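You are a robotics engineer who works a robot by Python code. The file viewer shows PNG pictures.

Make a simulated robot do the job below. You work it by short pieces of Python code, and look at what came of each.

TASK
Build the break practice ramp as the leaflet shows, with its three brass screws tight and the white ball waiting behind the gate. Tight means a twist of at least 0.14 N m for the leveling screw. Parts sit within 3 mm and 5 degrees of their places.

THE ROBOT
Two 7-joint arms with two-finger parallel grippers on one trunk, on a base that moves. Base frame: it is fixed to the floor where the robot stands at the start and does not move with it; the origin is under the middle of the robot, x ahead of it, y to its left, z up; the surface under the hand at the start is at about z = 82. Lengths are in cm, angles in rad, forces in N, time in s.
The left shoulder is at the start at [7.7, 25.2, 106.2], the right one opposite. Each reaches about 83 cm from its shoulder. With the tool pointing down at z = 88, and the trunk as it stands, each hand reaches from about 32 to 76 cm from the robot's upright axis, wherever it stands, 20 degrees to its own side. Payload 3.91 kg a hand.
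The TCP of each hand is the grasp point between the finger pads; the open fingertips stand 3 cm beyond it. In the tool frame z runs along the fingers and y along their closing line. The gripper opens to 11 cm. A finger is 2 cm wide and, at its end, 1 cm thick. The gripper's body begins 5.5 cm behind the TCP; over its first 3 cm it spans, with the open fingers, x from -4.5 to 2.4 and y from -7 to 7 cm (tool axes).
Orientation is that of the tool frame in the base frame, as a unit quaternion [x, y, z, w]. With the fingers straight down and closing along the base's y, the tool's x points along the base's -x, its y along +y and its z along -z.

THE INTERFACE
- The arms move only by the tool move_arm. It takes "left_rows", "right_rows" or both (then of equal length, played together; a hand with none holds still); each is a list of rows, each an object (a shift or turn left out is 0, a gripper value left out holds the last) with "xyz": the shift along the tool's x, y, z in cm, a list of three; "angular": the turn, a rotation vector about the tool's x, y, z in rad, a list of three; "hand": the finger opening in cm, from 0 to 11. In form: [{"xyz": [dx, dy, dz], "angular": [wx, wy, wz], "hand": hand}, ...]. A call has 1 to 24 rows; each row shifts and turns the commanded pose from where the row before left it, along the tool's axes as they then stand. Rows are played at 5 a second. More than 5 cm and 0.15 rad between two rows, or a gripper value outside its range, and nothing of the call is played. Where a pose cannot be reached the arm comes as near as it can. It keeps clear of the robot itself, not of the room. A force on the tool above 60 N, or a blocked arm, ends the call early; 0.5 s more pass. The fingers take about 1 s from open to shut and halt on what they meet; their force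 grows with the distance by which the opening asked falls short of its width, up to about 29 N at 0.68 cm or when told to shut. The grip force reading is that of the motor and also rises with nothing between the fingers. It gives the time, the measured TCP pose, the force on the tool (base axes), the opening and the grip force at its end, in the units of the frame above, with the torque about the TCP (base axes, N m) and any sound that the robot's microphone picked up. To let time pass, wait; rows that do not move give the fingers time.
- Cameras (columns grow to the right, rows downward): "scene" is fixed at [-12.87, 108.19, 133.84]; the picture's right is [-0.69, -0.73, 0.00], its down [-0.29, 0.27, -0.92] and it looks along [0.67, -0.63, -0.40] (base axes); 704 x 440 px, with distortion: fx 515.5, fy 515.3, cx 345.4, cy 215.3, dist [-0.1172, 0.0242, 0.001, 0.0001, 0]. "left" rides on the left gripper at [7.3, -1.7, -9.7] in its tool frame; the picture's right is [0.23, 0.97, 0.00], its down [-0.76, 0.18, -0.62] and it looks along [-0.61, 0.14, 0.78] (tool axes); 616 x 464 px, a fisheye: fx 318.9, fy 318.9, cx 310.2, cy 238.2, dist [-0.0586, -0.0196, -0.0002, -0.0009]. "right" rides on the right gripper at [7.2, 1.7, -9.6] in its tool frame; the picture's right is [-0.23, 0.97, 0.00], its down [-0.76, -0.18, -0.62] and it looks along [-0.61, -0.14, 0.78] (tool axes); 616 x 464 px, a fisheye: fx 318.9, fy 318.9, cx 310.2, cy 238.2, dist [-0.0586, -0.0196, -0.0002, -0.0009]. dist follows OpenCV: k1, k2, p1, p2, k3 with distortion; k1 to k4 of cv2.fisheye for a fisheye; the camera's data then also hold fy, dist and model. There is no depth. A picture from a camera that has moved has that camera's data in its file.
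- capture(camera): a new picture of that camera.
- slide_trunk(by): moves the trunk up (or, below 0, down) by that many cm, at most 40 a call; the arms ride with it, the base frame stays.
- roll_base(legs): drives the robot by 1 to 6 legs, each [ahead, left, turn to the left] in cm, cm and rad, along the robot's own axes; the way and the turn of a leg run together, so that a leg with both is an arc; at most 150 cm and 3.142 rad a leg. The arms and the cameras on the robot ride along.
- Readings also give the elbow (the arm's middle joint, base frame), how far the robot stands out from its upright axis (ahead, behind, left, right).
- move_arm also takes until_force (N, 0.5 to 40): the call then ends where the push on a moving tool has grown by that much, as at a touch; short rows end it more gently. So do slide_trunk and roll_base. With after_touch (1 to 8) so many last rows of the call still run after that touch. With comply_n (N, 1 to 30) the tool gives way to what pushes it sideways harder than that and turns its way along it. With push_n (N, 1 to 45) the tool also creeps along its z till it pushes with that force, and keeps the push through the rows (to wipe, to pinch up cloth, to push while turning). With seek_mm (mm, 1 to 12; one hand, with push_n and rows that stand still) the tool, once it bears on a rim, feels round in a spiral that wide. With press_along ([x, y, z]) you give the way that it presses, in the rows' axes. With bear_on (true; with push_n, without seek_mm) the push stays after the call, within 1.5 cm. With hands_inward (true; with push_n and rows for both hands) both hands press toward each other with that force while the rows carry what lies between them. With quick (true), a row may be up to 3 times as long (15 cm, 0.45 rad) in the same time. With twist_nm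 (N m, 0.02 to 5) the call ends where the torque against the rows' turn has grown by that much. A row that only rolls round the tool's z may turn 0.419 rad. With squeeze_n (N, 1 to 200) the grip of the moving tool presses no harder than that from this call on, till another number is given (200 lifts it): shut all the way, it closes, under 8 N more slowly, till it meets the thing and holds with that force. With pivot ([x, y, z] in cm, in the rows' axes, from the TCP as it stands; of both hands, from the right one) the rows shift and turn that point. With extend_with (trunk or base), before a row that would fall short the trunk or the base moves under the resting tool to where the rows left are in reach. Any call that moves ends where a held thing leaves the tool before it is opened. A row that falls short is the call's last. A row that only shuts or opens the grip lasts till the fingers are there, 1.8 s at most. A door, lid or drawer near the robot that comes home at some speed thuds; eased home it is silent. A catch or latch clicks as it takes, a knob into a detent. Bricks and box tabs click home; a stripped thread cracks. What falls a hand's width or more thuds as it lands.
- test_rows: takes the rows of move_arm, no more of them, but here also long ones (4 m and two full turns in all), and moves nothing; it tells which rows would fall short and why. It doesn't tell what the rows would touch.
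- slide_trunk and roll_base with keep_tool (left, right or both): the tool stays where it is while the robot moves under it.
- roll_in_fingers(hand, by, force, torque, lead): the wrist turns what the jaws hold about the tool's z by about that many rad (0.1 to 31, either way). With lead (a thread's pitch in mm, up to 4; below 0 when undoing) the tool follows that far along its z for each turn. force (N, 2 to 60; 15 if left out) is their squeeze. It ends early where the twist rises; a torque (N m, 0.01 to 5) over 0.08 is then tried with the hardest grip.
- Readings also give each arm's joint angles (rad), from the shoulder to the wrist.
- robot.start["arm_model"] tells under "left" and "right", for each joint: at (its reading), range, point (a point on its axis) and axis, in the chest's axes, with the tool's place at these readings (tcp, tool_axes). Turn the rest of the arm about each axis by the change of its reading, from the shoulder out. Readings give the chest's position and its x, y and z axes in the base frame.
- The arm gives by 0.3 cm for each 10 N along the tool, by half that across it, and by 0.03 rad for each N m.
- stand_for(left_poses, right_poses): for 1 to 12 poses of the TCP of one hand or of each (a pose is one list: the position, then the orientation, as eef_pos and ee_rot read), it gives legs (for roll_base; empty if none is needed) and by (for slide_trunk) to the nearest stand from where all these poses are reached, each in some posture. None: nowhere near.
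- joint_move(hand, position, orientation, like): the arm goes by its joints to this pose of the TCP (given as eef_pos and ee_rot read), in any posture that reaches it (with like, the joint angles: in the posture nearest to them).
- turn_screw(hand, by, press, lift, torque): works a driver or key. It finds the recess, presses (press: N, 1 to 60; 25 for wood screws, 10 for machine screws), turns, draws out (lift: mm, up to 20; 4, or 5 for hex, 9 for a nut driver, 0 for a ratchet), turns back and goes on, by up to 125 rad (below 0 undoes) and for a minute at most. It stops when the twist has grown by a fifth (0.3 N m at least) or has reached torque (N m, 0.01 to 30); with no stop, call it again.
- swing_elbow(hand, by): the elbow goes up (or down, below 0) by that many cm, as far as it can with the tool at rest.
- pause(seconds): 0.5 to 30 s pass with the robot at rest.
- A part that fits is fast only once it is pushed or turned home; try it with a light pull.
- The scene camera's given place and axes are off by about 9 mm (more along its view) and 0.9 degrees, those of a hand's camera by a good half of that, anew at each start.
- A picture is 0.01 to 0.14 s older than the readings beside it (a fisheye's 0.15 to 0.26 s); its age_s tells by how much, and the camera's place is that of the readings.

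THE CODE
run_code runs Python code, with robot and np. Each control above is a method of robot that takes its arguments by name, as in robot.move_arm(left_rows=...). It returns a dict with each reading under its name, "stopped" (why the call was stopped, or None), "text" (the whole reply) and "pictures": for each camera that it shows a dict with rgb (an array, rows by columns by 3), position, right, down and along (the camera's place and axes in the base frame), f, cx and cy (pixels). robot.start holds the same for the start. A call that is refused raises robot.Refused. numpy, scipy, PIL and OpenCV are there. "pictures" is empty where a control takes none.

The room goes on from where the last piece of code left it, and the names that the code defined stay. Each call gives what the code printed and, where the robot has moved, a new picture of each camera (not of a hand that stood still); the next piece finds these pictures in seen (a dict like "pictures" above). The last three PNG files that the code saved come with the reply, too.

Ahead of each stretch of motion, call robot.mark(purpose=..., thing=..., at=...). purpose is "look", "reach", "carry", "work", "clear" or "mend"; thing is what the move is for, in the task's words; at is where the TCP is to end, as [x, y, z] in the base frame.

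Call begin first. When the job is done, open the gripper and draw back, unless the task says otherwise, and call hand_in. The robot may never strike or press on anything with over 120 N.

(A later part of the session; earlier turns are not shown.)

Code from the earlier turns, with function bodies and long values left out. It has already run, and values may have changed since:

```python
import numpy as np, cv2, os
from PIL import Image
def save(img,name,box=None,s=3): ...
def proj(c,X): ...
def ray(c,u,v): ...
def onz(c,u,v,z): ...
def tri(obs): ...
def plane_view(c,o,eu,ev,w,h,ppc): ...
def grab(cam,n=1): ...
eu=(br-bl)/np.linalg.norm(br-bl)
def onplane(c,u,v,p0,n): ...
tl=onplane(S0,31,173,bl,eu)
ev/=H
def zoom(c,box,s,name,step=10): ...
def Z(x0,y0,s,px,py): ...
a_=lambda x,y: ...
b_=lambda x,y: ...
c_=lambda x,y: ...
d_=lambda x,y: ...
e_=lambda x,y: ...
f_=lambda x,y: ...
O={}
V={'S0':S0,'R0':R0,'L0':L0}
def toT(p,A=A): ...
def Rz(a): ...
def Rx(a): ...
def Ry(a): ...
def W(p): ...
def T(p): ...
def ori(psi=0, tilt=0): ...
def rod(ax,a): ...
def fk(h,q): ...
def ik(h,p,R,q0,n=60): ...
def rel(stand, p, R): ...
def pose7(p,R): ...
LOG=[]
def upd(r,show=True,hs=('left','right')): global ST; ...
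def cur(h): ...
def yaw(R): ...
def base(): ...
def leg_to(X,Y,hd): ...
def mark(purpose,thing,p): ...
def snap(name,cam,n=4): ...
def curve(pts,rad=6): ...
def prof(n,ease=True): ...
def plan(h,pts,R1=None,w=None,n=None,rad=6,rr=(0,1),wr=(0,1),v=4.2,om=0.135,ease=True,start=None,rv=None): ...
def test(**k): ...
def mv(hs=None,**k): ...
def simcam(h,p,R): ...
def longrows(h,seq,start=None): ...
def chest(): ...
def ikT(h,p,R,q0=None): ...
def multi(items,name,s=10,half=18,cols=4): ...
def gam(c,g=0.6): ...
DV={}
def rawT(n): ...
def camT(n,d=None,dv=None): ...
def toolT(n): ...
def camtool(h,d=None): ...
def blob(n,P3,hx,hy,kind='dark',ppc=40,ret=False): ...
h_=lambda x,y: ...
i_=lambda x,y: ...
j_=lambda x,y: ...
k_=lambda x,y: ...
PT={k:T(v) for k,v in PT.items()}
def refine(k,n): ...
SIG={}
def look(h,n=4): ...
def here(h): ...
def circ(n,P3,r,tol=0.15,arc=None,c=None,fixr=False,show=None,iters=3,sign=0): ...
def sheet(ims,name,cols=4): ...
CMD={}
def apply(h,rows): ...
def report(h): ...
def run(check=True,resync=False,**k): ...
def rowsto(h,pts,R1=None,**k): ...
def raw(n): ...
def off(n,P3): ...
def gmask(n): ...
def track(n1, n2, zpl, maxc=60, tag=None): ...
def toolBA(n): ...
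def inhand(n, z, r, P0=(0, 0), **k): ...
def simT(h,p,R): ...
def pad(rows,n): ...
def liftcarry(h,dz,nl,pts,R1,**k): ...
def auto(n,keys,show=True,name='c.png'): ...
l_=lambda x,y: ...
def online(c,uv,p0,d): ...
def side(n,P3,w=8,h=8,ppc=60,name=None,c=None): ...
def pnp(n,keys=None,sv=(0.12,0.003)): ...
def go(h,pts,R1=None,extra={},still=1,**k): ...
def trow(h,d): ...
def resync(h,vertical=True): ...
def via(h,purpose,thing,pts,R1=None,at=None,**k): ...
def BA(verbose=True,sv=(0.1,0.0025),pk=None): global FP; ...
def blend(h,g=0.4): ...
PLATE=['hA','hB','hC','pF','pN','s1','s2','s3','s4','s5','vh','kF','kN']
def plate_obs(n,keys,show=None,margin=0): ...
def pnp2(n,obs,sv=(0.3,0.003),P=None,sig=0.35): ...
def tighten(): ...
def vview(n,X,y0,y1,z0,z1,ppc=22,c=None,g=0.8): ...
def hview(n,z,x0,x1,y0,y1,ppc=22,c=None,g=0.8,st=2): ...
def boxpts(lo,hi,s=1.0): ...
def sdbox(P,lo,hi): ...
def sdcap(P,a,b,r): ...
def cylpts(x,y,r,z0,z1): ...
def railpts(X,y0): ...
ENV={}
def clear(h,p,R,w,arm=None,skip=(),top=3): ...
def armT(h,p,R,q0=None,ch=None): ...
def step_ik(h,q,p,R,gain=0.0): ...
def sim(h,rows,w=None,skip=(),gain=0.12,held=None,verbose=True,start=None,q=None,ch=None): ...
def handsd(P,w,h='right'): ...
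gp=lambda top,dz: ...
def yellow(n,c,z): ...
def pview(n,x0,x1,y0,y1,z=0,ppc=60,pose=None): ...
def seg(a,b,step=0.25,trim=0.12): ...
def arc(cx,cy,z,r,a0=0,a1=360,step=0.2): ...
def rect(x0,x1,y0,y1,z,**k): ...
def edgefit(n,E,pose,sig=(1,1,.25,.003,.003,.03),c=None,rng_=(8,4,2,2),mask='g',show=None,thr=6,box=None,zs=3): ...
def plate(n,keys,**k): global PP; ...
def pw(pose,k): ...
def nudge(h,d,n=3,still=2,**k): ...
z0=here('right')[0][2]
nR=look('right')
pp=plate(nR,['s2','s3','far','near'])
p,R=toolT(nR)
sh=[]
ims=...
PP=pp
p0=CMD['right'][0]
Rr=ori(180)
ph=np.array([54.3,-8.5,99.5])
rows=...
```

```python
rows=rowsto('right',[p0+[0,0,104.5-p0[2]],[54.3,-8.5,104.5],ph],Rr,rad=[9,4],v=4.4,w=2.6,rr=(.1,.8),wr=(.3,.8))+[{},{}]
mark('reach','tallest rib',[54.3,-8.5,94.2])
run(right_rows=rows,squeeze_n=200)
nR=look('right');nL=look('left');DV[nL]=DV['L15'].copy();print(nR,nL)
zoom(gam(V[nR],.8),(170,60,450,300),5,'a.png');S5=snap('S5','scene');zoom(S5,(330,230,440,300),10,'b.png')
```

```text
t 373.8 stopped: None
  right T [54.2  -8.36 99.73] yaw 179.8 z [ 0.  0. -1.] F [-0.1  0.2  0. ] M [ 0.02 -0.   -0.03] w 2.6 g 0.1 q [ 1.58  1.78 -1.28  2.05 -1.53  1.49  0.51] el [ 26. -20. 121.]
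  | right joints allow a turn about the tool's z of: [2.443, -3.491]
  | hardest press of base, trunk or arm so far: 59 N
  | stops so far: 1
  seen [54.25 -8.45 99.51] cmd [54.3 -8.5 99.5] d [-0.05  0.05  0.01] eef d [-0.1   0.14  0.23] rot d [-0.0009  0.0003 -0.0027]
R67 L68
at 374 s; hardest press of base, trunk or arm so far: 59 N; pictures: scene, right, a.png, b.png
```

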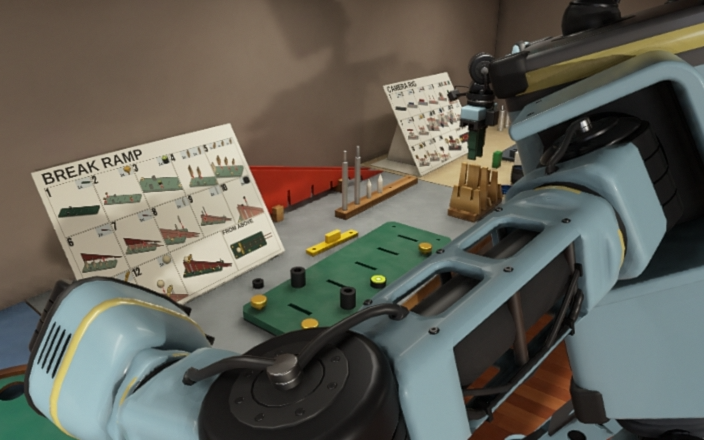

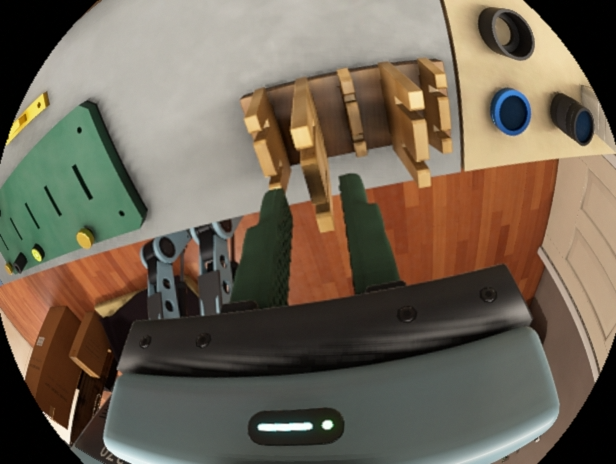

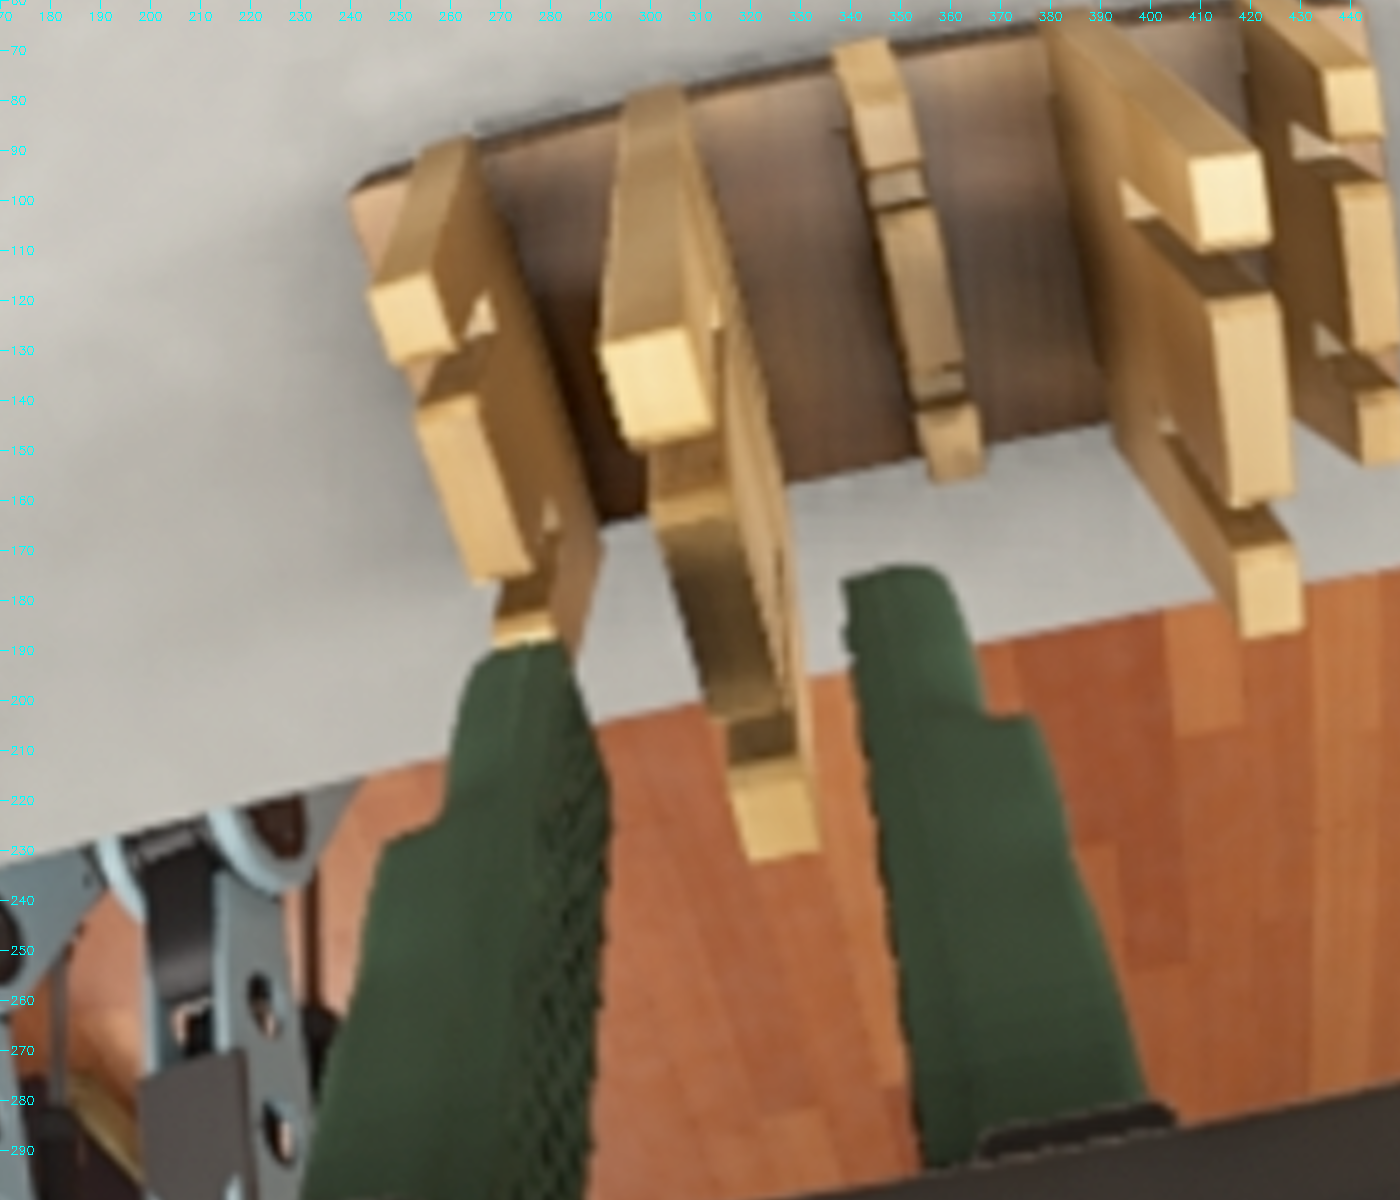

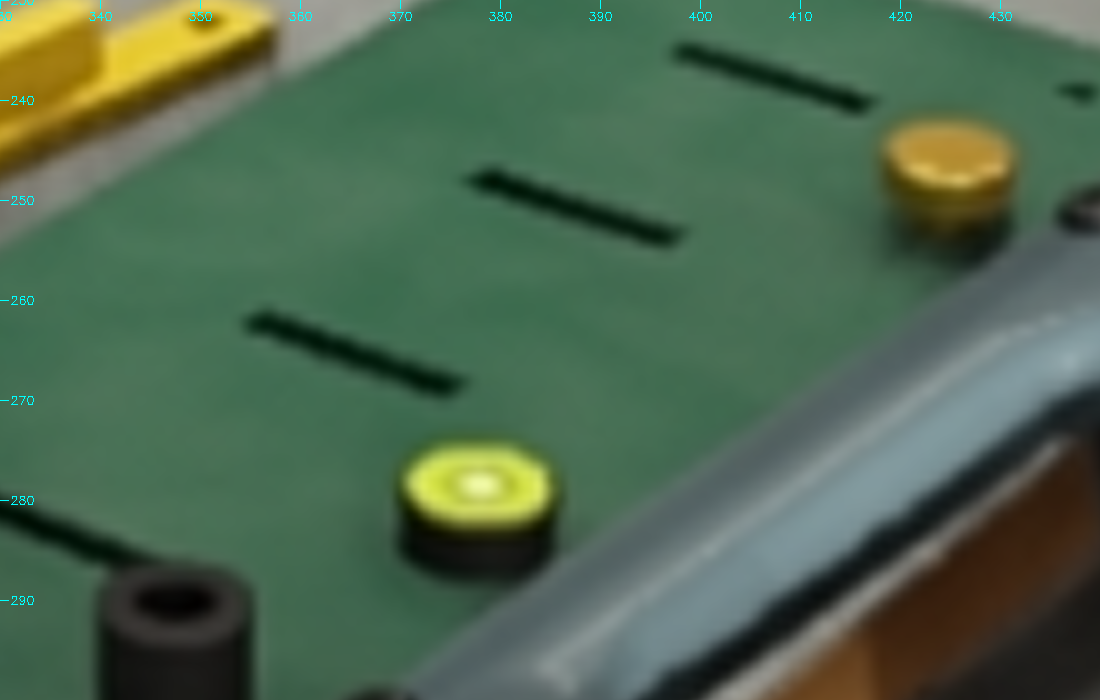

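```python
m_=lambda x,y:Z(170,60,5,x,y)
O['rib1n']['R67']=m_(775,819);O['rib1f']={'R67':m_(656,388),'R0':e_(586,631)};PT['rib1f']=np.array([57.1,-8.5,94.7])
O['rib2n']['R67']=m_(1268,592);O['rib2f']['R67']=m_(1230,200);O['rib3f']['R67']=m_(412,320);O['rib4f']['R67']=m_(1352,101)
O['rib5f']={'R67':m_(886,135),'R0':e_(448,468),'R2b':k_(397,712)};O['rib5n']={'R67':m_(952,452),'R0':e_(352,280)};PT['rib5f']=np.array([57.1,-12,85.6]);PT['rib5n']=np.array([51.4,-12,85.6])
for k in('rib1f','rib5f','rib5n'):SIG[k]=0.8
for k in O:O[k].pop('R47',None)
keep={k:PT[k].copy() for k in PLATE}
BA(pk=[k for k in O if k.startswith('rib')])
def fview(n,Y,x0,x1,z0,z1,ppc=45,c=None):
    c=camT(n) if c is None else c
    im=plane_view(c,[x0,Y,z1],[1,0,0],[0,0,-1],x1-x0,z1-z0,ppc);im=(255*(im/255.)**.7).astype(np.uint8)
    for x in range(int(np.ceil(x0)),int(x1)+1):
        q=int(round((x-x0)*ppc));cv2.putText(im,str(x),(q-8,14),0,.38,(0,255,255),1)
        for z in range(int(np.ceil(z0)),int(z1)+1):cv2.circle(im,(q,int(round((z1-z)*ppc))),0,(0,255,255),-1)
    for z in range(int(np.ceil(z0)),int(z1)+1):cv2.putText(im,str(z),(2,int(round((z1-z)*ppc))+4),0,.38,(0,255,255),1)
    return im
sheet([fview('R67',-15.05,49,60,82,96),fview('R2b',-15.05,49,60,82,96),fview('S0',-4.55,49,60,82,96)],'a.png',3)
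sheet([hview('R67',z,49.5,59,y-2,y+2,70,st=1) for z,y in((89.7,-5),(94.75,-8.5),(85.6,-12),(92.1,-15.5),(87.55,-19))],'b.png',5)
```

```text
left [-0.056   0.5185 -0.4208 -0.0015  0.0093 -0.0033] sd [0.047 0.073 0.103 0.003 0.002 0.002]
right [-0.1492 -0.1981 -1.2126 -0.0055 -0.002   0.0044] sd [0.033 0.069 0.106 0.003 0.002 0.001]
scene [ 6.634e-01 -2.815e-01  8.330e-01 -7.000e-04 -5.800e-03 -7.500e-03] sd [0.24  0.265 0.257 0.002 0.002 0.003]
finger [0.97 3.02 0.09]
L0 10 rms 0.10 {} [ 0.022  0.01   0.016 -0.     0.001  0.001]
L1 8 rms 0.36 {} [ 0.148 -0.037  0.038  0.     0.001  0.   ]
L15 5 rms 0.14 {} [ 0.191 -0.111 -0.047  0.     0.001  0.001]
R0 30 rms 0.33 {'col1': [1.0, 0.1], 'pin1': [-0.0, -1.1], 'pin2': [0.1, -1.6]} [ 0.03   0.049  0.05  -0.003  0.     0.   ]
R1 20 rms 0.29 {'vial': [-1.1, -0.5]} [ 0.117  0.047  0.005 -0.     0.    -0.001]
R11 10 rms 0.11 {} [ 0.158 -0.137  0.008  0.001 -0.001  0.   ]
R12 10 rms 0.14 {} [-0.078 -0.075  0.036  0.001 -0.     0.   ]
R14 9 rms 0.14 {} [-0.016  0.08  -0.134 -0.001 -0.001  0.003]
R19 5 rms 0.09 {} [-0.031  0.024 -0.099 -0.     0.    -0.002]
R2 1 rms 0.02 {} [-0.11  -0.084 -0.019  0.    -0.    -0.   ]
R20 5 rms 0.05 {} [-0.023 -0.002  0.034  0.     0.001 -0.   ]
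R24 1 rms 0.10 {} [-0.013 -0.049 -0.044  0.001 -0.     0.   ]
R26 1 rms 0.20 {} [-0.107 -0.022  0.063 -0.    -0.001 -0.001]
R28 4 rms 0.31 {} [ 0.013  0.121 -0.118 -0.001  0.     0.   ]
R2b 15 rms 0.12 {} [-0.093 -0.079  0.083  0.001 -0.    -0.   ]
R67 8 rms 0.18 {} [ 0.054 -0.04  -0.047  0.001  0.001  0.001]
S0 26 rms 0.34 {'vial': [-1.8, -0.2], 'pin2': [-0.2, 1.1]} [0. 0. 0. 0. 0. 0.]
rib3n [51.36 -5.09 89.65] [0.15 0.13 0.26]
rib3f [57.   -4.97 89.61] [0.08 0.07 0.15]
rib1n [51.39 -8.51 94.81] [0.09 0.07 0.15]
rib2n [ 51.51 -15.51  91.99] [0.09 0.09 0.17]
rib4n [ 51.42 -19.08  87.52] [0.17 0.22 0.32]
rib2f [ 57.08 -15.49  91.96] [0.08 0.09 0.16]
rib4f [ 57.17 -19.02  87.49] [0.09 0.11 0.19]
rib1f [56.98 -8.49 94.78] [0.08 0.07 0.18]
rib5f [ 57.1  -12.    85.49] [0.09 0.08 0.18]
rib5n [ 51.35 -12.04  85.35] [0.1  0.09 0.23]
at 374 s; hardest press of base, trunk or arm so far: 59 N; pictures: a.png, b.png
```

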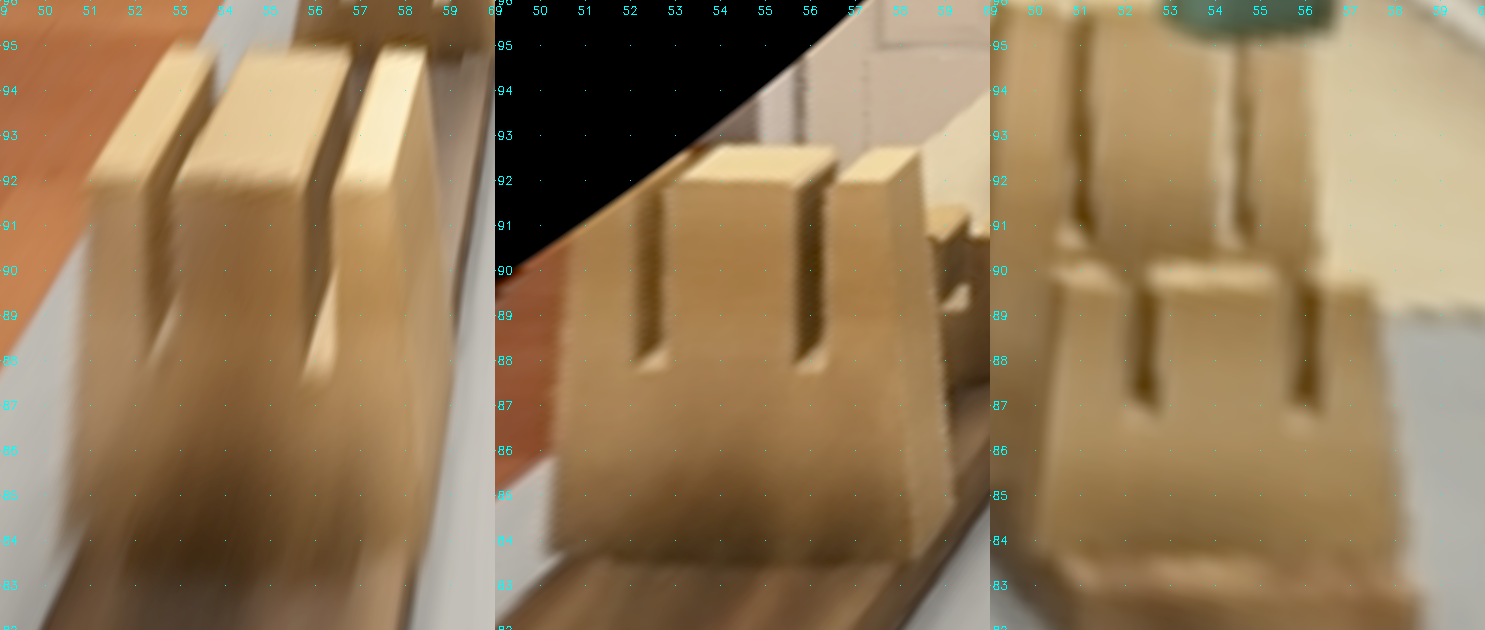

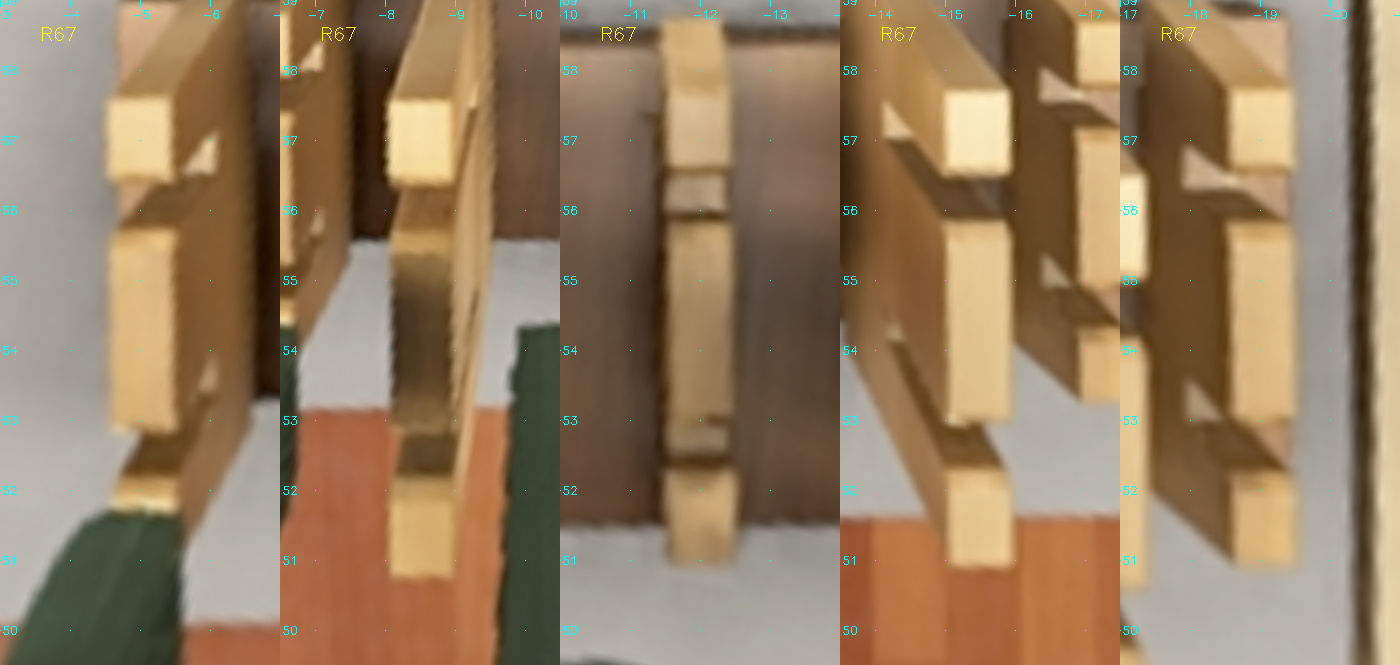

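```python
PT.update(keep)
RH={1:11.3,2:8.5,3:6.15,4:4.0,5:2.0};RY={1:-8.5,2:-15.5,3:-5.0,4:-19.02,5:-12.02}
def ribE(i,mid=True,back=True,foot=True):
    H=RH[i];t=.45;E=[rect(2.15,3.4,-t,t,H,step=.15)]
    if back:E+=[seg([-3.4,-t,H],[-3.4,t,H],.12),seg([-3.4,t,H],[-2.15,t,H],.15),seg([-3.4,-t,H],[-2.15,-t,H],.15)]
    if mid:E+=[seg([-1.45,t,H],[1.45,t,H]),seg([-1.45,-t,H],[1.45,-t,H])]
    E+=[seg([3.4,s*t,H],[4,s*t,0],.4) for s in(1,-1)]
    if foot:E+=[seg([4,-t,0],[4,t,0],.08)]
    return np.vstack(E)
def ribfit(n,i,pose,sig=(.5,.5,.2,.012,.004,.02),**k):
    ek={a:k.pop(a) for a in('mid','back','foot') if a in k};return edgefit(n,ribE(i,**ek),pose,sig=sig,**k)
rp=ribfit(nR,1,([54.2,-8.5,83.5],np.eye(3)),show='a.png',zs=5,rng_=(4,2,2))
GD={1:2.5,2:2.0,3:1.5,4:0.4,5:-1.4}   # TCP below the rib's top
def ribgrasp(n,i,rp):
    blend('right',0.4);g=rp[0]+rp[1]@[0,0,RH[i]-GD[i]];tg=CMD['right'][0]+off(n,g)
    yw=np.degrees(np.arctan2(rp[1][1,0],rp[1][0,0]))+(yaw(CMD['right'][1])-yaw(toolT(n)[1])+180)%360-180
    print('target',tg.round(2),'yaw',round(yw,2));return tg,ori(180+yw)
tg,Rg=ribgrasp(nR,1,rp)
rows=rowsto('right',[tg+[0,0,5.5],tg],Rg,v=1.8,rad=1.5,w=2.2,rr=(0,.4))+[{},{}]
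run(right_rows=rows)
nR=look('right');rp2=ribfit(nR,1,rp,mid=False,back=False,show='b.png',zs=5);p,R=toolT(nR);print('rib in tool',(R.T@(rp2[0]+rp2[1]@[0,0,RH[1]-GD[1]]-p)).round(2))
```

```text
fit R67 n 138 med 0.28 in 0.85 o [54.34 -8.41 83.65] rot [ 0.0034 -0.0063  0.001 ] sd [0.029 0.03  0.057] [0.0026 0.0025 0.0028]
target [54.26 -8.39 92.56] yaw 0.13
t 375.3 stopped: None
  right T [54.46 -8.39 92.55] yaw -179.6 z [ 0.  0. -1.] F [-0.7 -0.4  1.1] M [-0.    0.04  0.02] w 2.21 g 0.1 q [ 1.47  1.74 -1.39  2.02 -1.63  1.28  0.52] el [ 28. -21. 121.]
  | right joints allow a turn about the tool's z of: [2.443, -3.491]
  | hardest press of base, trunk or arm so far: 59 N
  | stops so far: 1
  seen [54.3  -8.54 92.52] cmd [54.26 -8.39 92.56] d [ 0.04 -0.15 -0.03] eef d [ 0.2   0.   -0.01] rot d [0.0004 0.0001 0.0043]
fit R69 n 74 med 0.36 in 0.84 o [54.21 -8.42 83.41] rot [ 0.0042 -0.0079 -0.0102] sd [0.027 0.069 0.088] [0.0024 0.0033 0.0161]
rib in tool [-0.16 -0.09  0.32]
at 375 s; hardest press of base, trunk or arm so far: 59 N; pictures: scene, right, a.png, b.png
```

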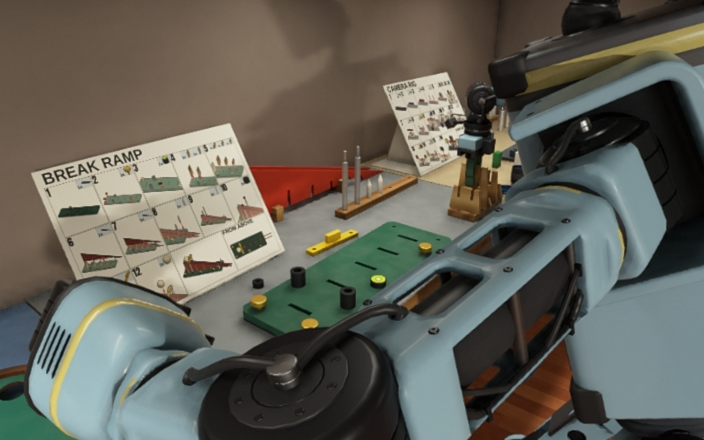

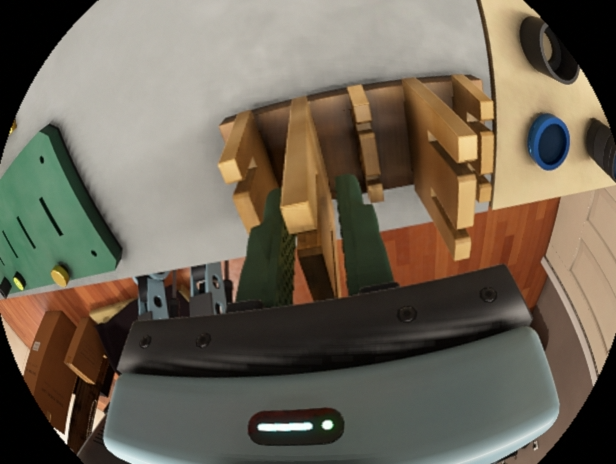

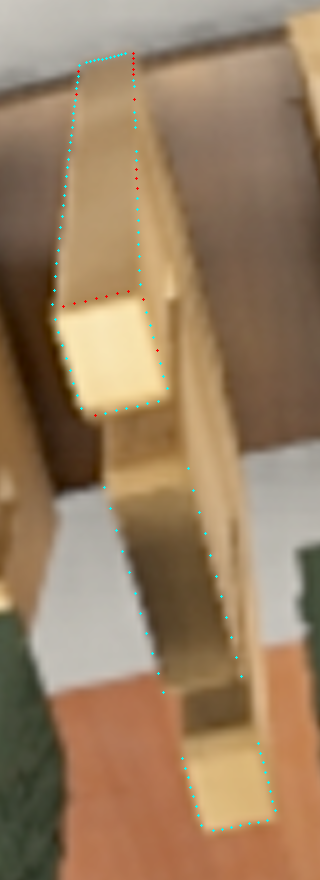

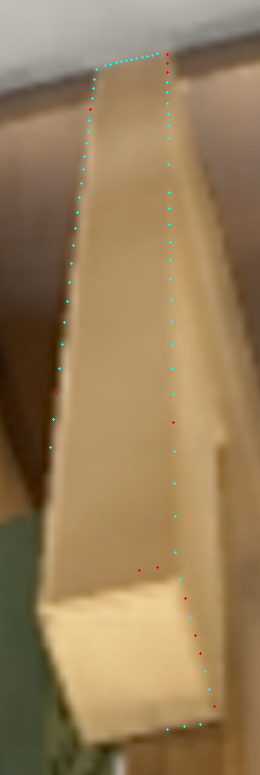

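```python
run(right_rows=[{'hand':0},{}],check=False)
nG=look('right');print(nG)
ENV.pop('rib1');blend('right',0.4);p0=CMD['right'][0]
def ribpts(i):return np.array([[x,y,GD[i]*-1+RH[i]-z] for x in np.linspace(-4,4,9) for y in(-.45,.45) for z in np.linspace(-1.4,RH[i],8)])
def ribcarry(i,zt,hover=1.3,pts=None):
    p0=CMD['right'][0];s=pw(PP,'s%d'%i);ph=s+[0,0,RH[i]-GD[i]+1.4+hover];yw=np.degrees(np.arctan2(PP[1][1,0],PP[1][0,0]))
    rows,ps=liftcarry('right',2.2,3,pts or [[p0[0],p0[1],zt],[ph[0],ph[1],zt],ph],ori(180+yw),rad=[5,4],v=4.7)
    sim('right',rows,gain=0,held=ribpts(i));return pad(rows,min(24,len(rows)+3)),ph
rows,ph=ribcarry(1,103)
mark('carry','tallest rib',ph-[0,0,2.7])
run(right_rows=rows)
nR=look('right');nL=look('left');DV[nL]=DV['L15'].copy();print(nR,nL)
zoom(gam(V[nR],.7),(240,40,400,260),5,'a.png');side(nL,pw(PP,'s1')+[0,0,5],14,14,70,'b.png')
```

```text
t 376.1 stopped: None
  right T [54.46 -8.4  92.56] yaw -179.7 z [ 0.  0. -1.] F [ 0.6 -0.2  0.4] M [ 0.01 -0.    0.01] w 0.87 g 29.3 q [ 1.47  1.74 -1.39  2.02 -1.63  1.28  0.52] el [ 28. -21. 121.]
  | right joints allow a turn about the tool's z of: [2.443, -3.491]
  | hardest press of base, trunk or arm so far: 59 N
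  | stops so far: 1
  seen [54.3  -8.54 92.53] cmd [54.26 -8.39 92.56] d [ 0.04 -0.15 -0.03] eef d [ 0.2  -0.01  0.  ] rot d [ 0.0001 -0.0002  0.0043]
R70
22 rows; clear [(1.5, 'rib3', 0), (2.4, 'held-rib3', 5), (2.6, 'held-rib5', 0), (2.7, 'held-screws', 21), (4.4, 'held-socks', 20), (4.6, 'rib5', 0)] q [ 1.72 -0.03 -1.42  1.35 -1.82  1.67  1.56] elbow end [ 53.  24. 112.] min z 112.0
t 381.0 stopped: None
  right T [55.6  54.29 95.42] yaw -179.2 z [-0.    -0.004 -1.   ] F [-0.2  0.8  0.1] M [-0.01  0.04  0.  ] w 0.87 g 29.1 q [ 1.8  -0.03 -1.51  1.35 -1.73  1.6   1.58] el [ 53.  24. 114.]
  | right joints allow a turn about the tool's z of: [1.396, -4.538]
  | hardest press of base, trunk or arm so far: 59 N
  | stops so far: 1
  seen [55.49 54.17 95.35] cmd [55.66 54.14 95.49] d [-0.16  0.03 -0.14] eef d [-0.06  0.15 -0.07] rot d [-0.0017 -0.0002 -0.0029]
R71 L72
at 381 s; hardest press of base, trunk or arm so far: 59 N; pictures: scene, right, a.png, b.png
```

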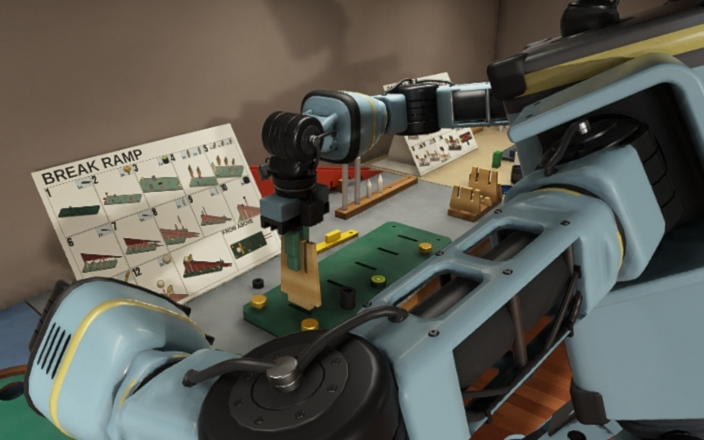

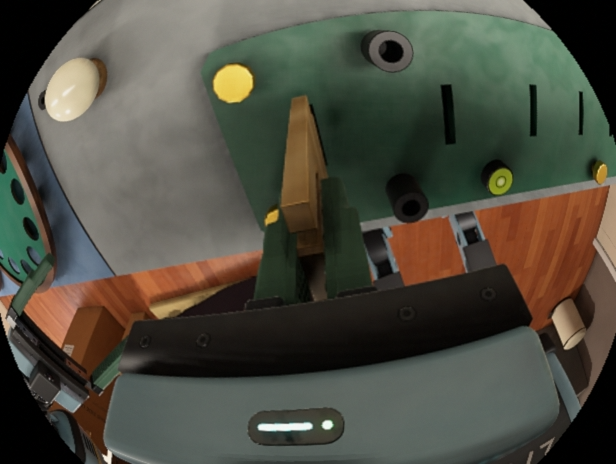

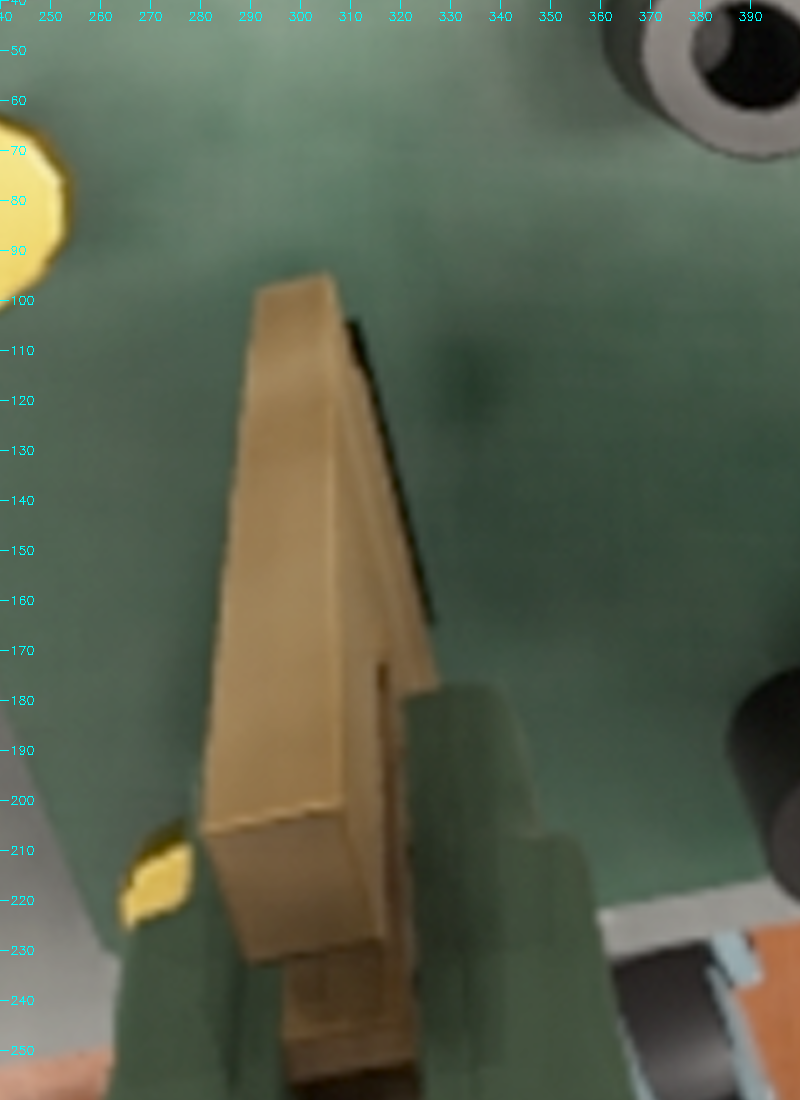

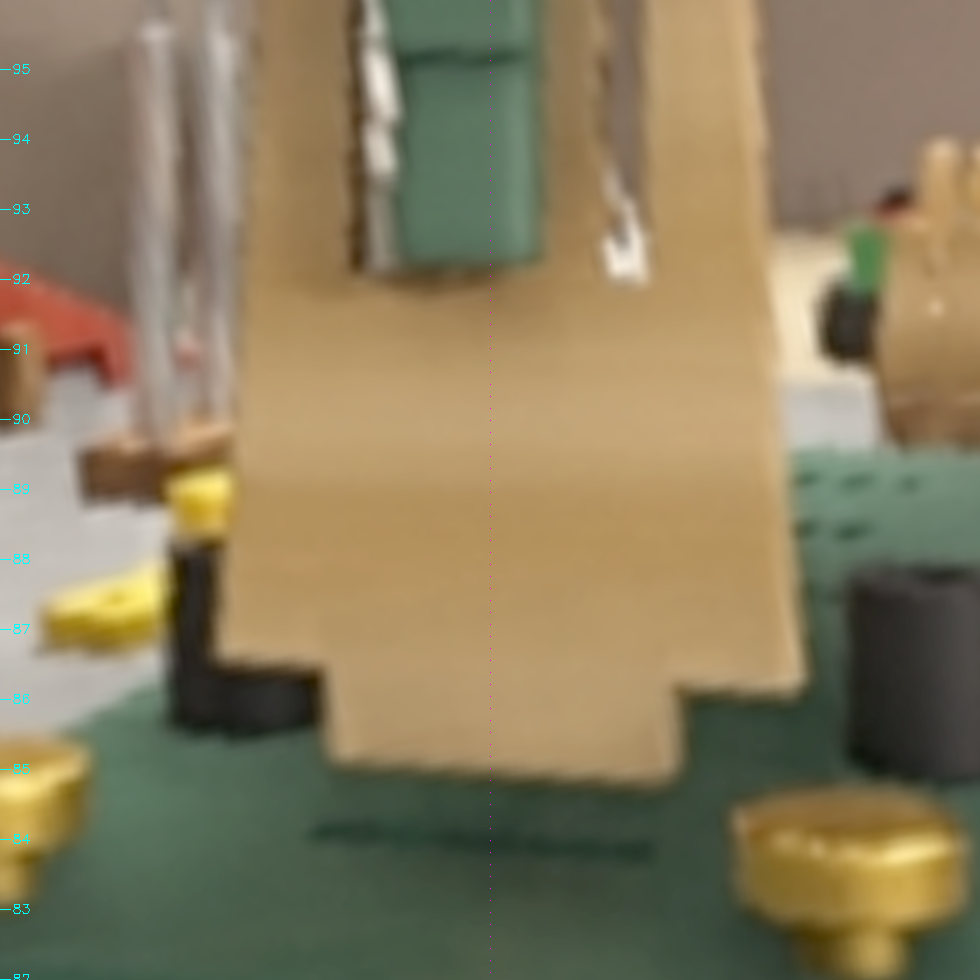

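```python
def nomask(n):
    m=np.ones((464,616),np.uint8);yy,xx=np.mgrid[:464,:616];m[np.hypot(xx-310,yy-238)>305]=0;return m
s1edge=np.vstack([seg([-2.3,-.46,0],[2.3,-.46,0],.3)])
pp=plate(nR,['s2','s3','s4','kF','far','vh' if False else s1edge,seg([-8.5,-2,0],[-8.5,-30,0],1.5),seg([-3,6.5,0],[7,6.5,0],1)],show='a.png',zs=2.5);PP=pp
p,R=toolT(nR);print('slot in tool',(R.T@(pw(pp,'s1')-p)).round(2))
cl=camT(nL);Image.fromarray(fview(nL,54.6,50,62,83,98,70)).save('b.png')
ct=camtool('right')
for nm,uv,y in(('foot+y',Z(240,40,5,257,290),-.45),('foot-y',Z(240,40,5,329,272),.45),('top1',Z(240,40,5,202,833),-.45),('top2',Z(240,40,5,343,804),.45),('top3',Z(240,40,5,246,965),-.45),('top4',Z(240,40,5,383,935),.45)):
    print(nm,onplane(ct,*uv,[0,y,0],np.array([0,1.,0])).round(2),onz(ct,*uv,8.85 if nm[0]=='f' else -2.45).round(2))
```

```text
fit R71 n 175 med 0.13 in 0.95 o [55.66 54.06 83.95] rot [-0.0001 -0.0015  0.0178] sd [0.019 0.01  0.03 ] [0.0016 0.0024 0.0013]
slot in tool [ 0.16  0.1  11.4 ]
foot+y [ 4.   -0.45  8.8 ] [ 3.99 -0.46  8.85]
foot-y [3.98 0.45 8.99] [4.01 0.46 8.85]
top1 [ 3.12 -0.45 -2.26] [ 3.24 -0.4  -2.45]
top2 [ 3.1   0.45 -2.22] [ 3.24  0.48 -2.45]
top3 [ 2.09 -0.45 -2.31] [ 2.19 -0.41 -2.45]
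top4 [ 1.97  0.45 -2.11] [ 2.22  0.5  -2.45]
at 381 s; hardest press of base, trunk or arm so far: 59 N; pictures: a.png, b.png
```

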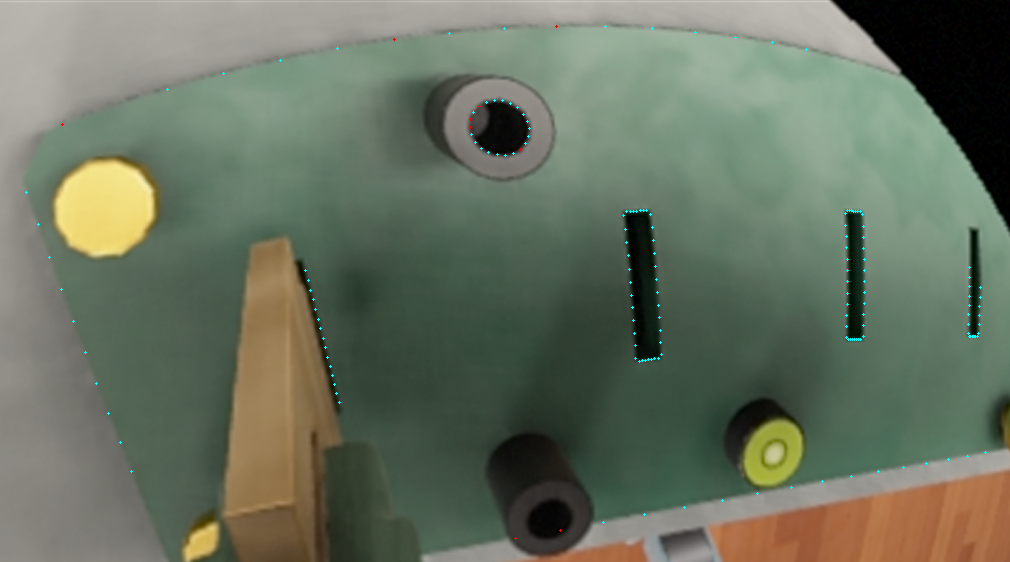

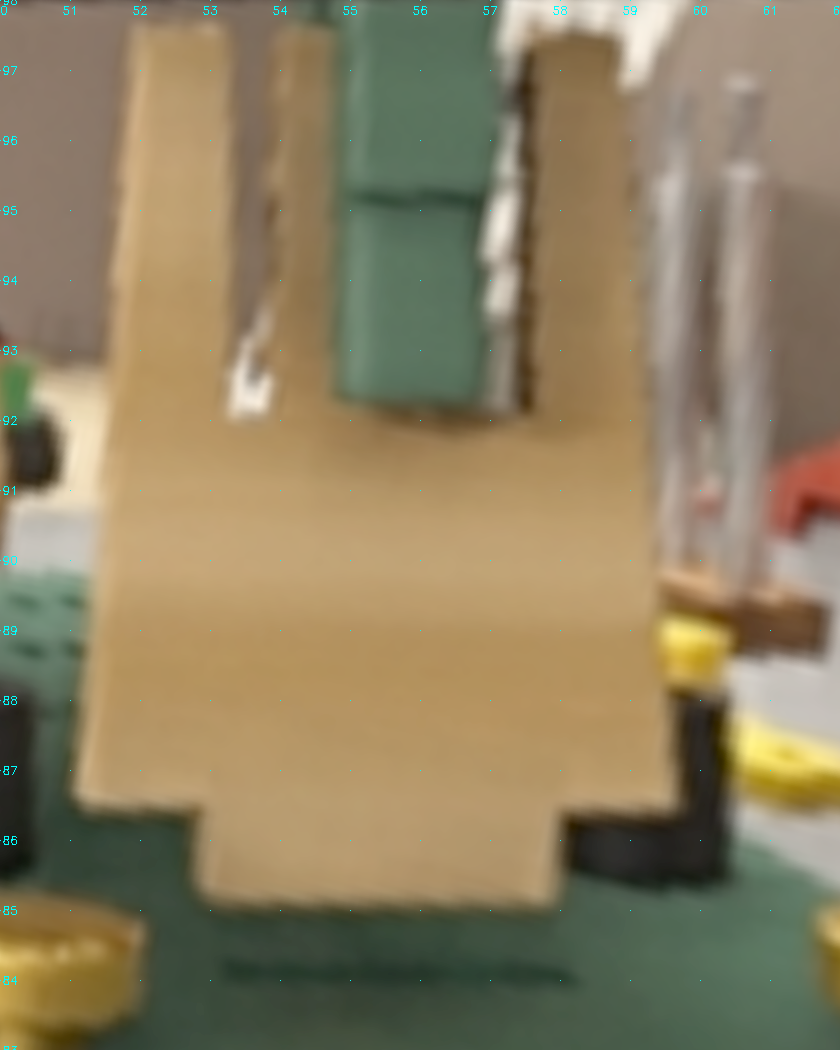

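```python
RB_=np.array([-0.20,0.0,8.87])  # rib's shoulder centre in the tool frame
def riberr(n,i,pp,RB_):
    p,R=toolT(n);e=pw(pp,'s%d'%i)-(p+R@(RB_+[0,0,1.4]));print('slot - tab',e.round(2),'yaw diff %.2f'%((np.degrees(np.arctan2(pp[1][1,0],pp[1][0,0]))-yaw(R)+90)%180-90),'tilt',(pp[1].T@R[:,2]).round(4));return e
e=riberr(nR,1,pp,RB_)
nudge('right',[e[0]*0.8,e[1]*0.8,e[2]+0.3])
nR=look('right');nL=look('left');DV[nL]=DV['L15'].copy()
K1=['s2','s3','s4','kF','far',seg([-8.5,-2,0],[-8.5,-30,0],1.5),seg([-3,6.5,0],[7,6.5,0],1)]
pp=plate(nR,K1);e=riberr(nR,1,pp,RB_)
Image.fromarray(fview(nL,54.6,50,62,83,88,100)).save('b.png')
```

```text
slot - tab [ 0.36 -0.09 -1.13] yaw diff 0.23 tilt [-0.0013 -0.0016 -1.    ]
t 382.1 stopped: None
  right T [55.91 54.08 94.55] yaw -179.1 z [-0.    -0.004 -1.   ] F [-0.2  0.1 -0.1] M [ 0.02 -0.    0.02] w 0.87 g 28.9 q [ 1.78 -0.02 -1.52  1.34 -1.74  1.59  1.56] el [ 53.  24. 114.]
  | right joints allow a turn about the tool's z of: [1.396, -4.538]
  | hardest press of base, trunk or arm so far: 59 N
  | stops so far: 1
  seen [55.75 54.07 94.45] cmd [55.95 54.07 94.66] d [-0.2   0.01 -0.22] eef d [-0.04  0.01 -0.11] rot d [-0.0029  0.0015 -0.0011]
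fit R73 n 160 med 0.13 in 0.97 o [55.58 54.15 83.95] rot [-0.0003 -0.0019  0.0191] sd [0.017 0.012 0.028] [0.0015 0.0024 0.0012]
slot - tab [ 0.05  0.11 -0.23] yaw diff 0.20 tilt [-0.0034 -0.0026 -1.    ]
at 382 s; hardest press of base, trunk or arm so far: 59 N; pictures: scene, right, b.png
```

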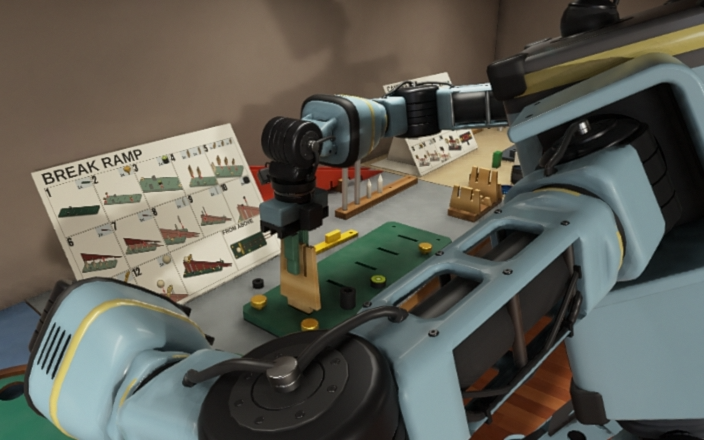

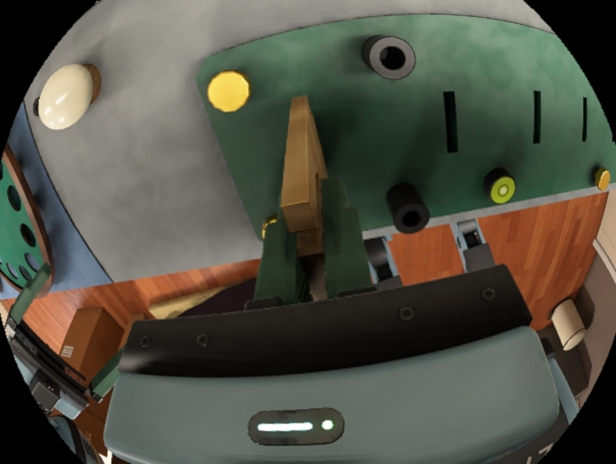

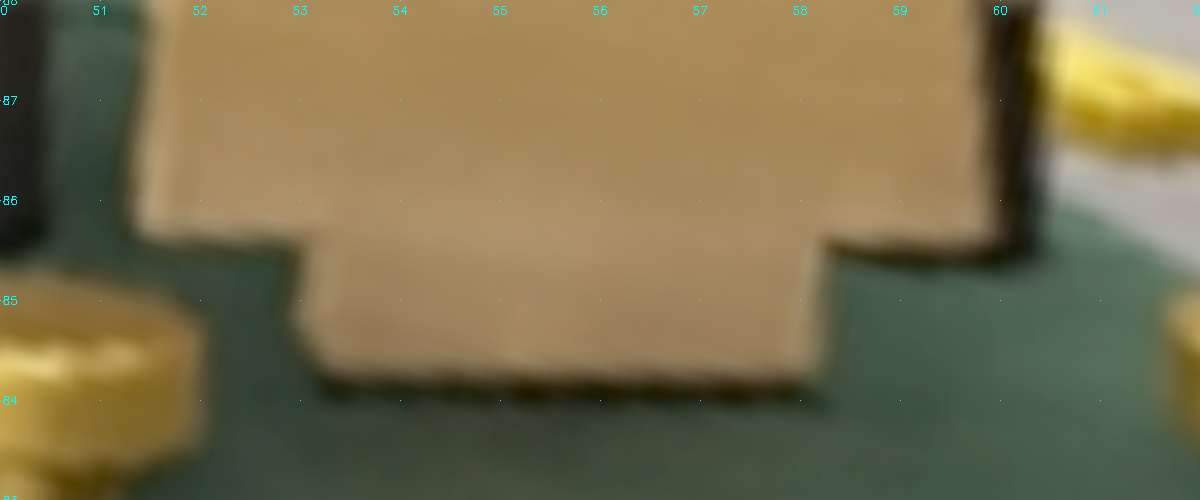

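```python
mark('work','tallest rib (into its slot)',cur('right')[0]-[0,0,1.6])
rows=[trow('right',[0.05,0.10,-0.02]),trow('right',[0,0,-0.1])]+[trow('right',[0,0,-0.16])]*13
r=run(right_rows=rows,until_force=8,check=False)
nR=look('right');nL=look('left');DV[nL]=DV['L15'].copy()
pp=plate(nR,K1);e=riberr(nR,1,pp,RB_)
Image.fromarray(fview(nL,54.6,50,62,83,88,100)).save('b.png')
```

```text
t 385.7 stopped: stopped in row 15 (right hand): the force on the tool changed by as much as was asked; the commanded pose now lies on the row's line, as far along as the tool got
  right T [55.89 54.31 92.91] yaw -179.2 z [-0.    -0.004 -1.   ] F [-0.4 -0.5  0.3] M [ 0.03 -0.02 -0.02] w 0.87 g 29.3 q [ 1.76 -0.03 -1.54  1.32 -1.76  1.57  1.56] el [ 53.  24. 113.]
  | right joints allow a turn about the tool's z of: [1.396, -4.538]
  | hardest press of base, trunk or arm so far: 59 N
  | stops so far: 1
  | stopped in row 15 (right hand): the force on the tool changed by as much as was asked; the commanded pose now lies on the row's line, as far along as the tool got
  seen [55.79 54.16 92.79] cmd [56.   54.17 92.46] d [-0.21 -0.01  0.33] eef d [-0.11  0.14  0.45] rot d [ 0.0002  0.0013 -0.0037]
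fit R75 n 149 med 0.14 in 0.96 o [55.58 54.14 83.89] rot [ 0.002  -0.0018  0.0174] sd [0.016 0.012 0.026] [0.0015 0.0023 0.0012]
slot - tab [ 0.01 -0.02  1.37] yaw diff 0.26 tilt [-0.0031 -0.0018 -1.    ]
at 386 s; hardest press of base, trunk or arm so far: 59 N; pictures: scene, right, b.png
```

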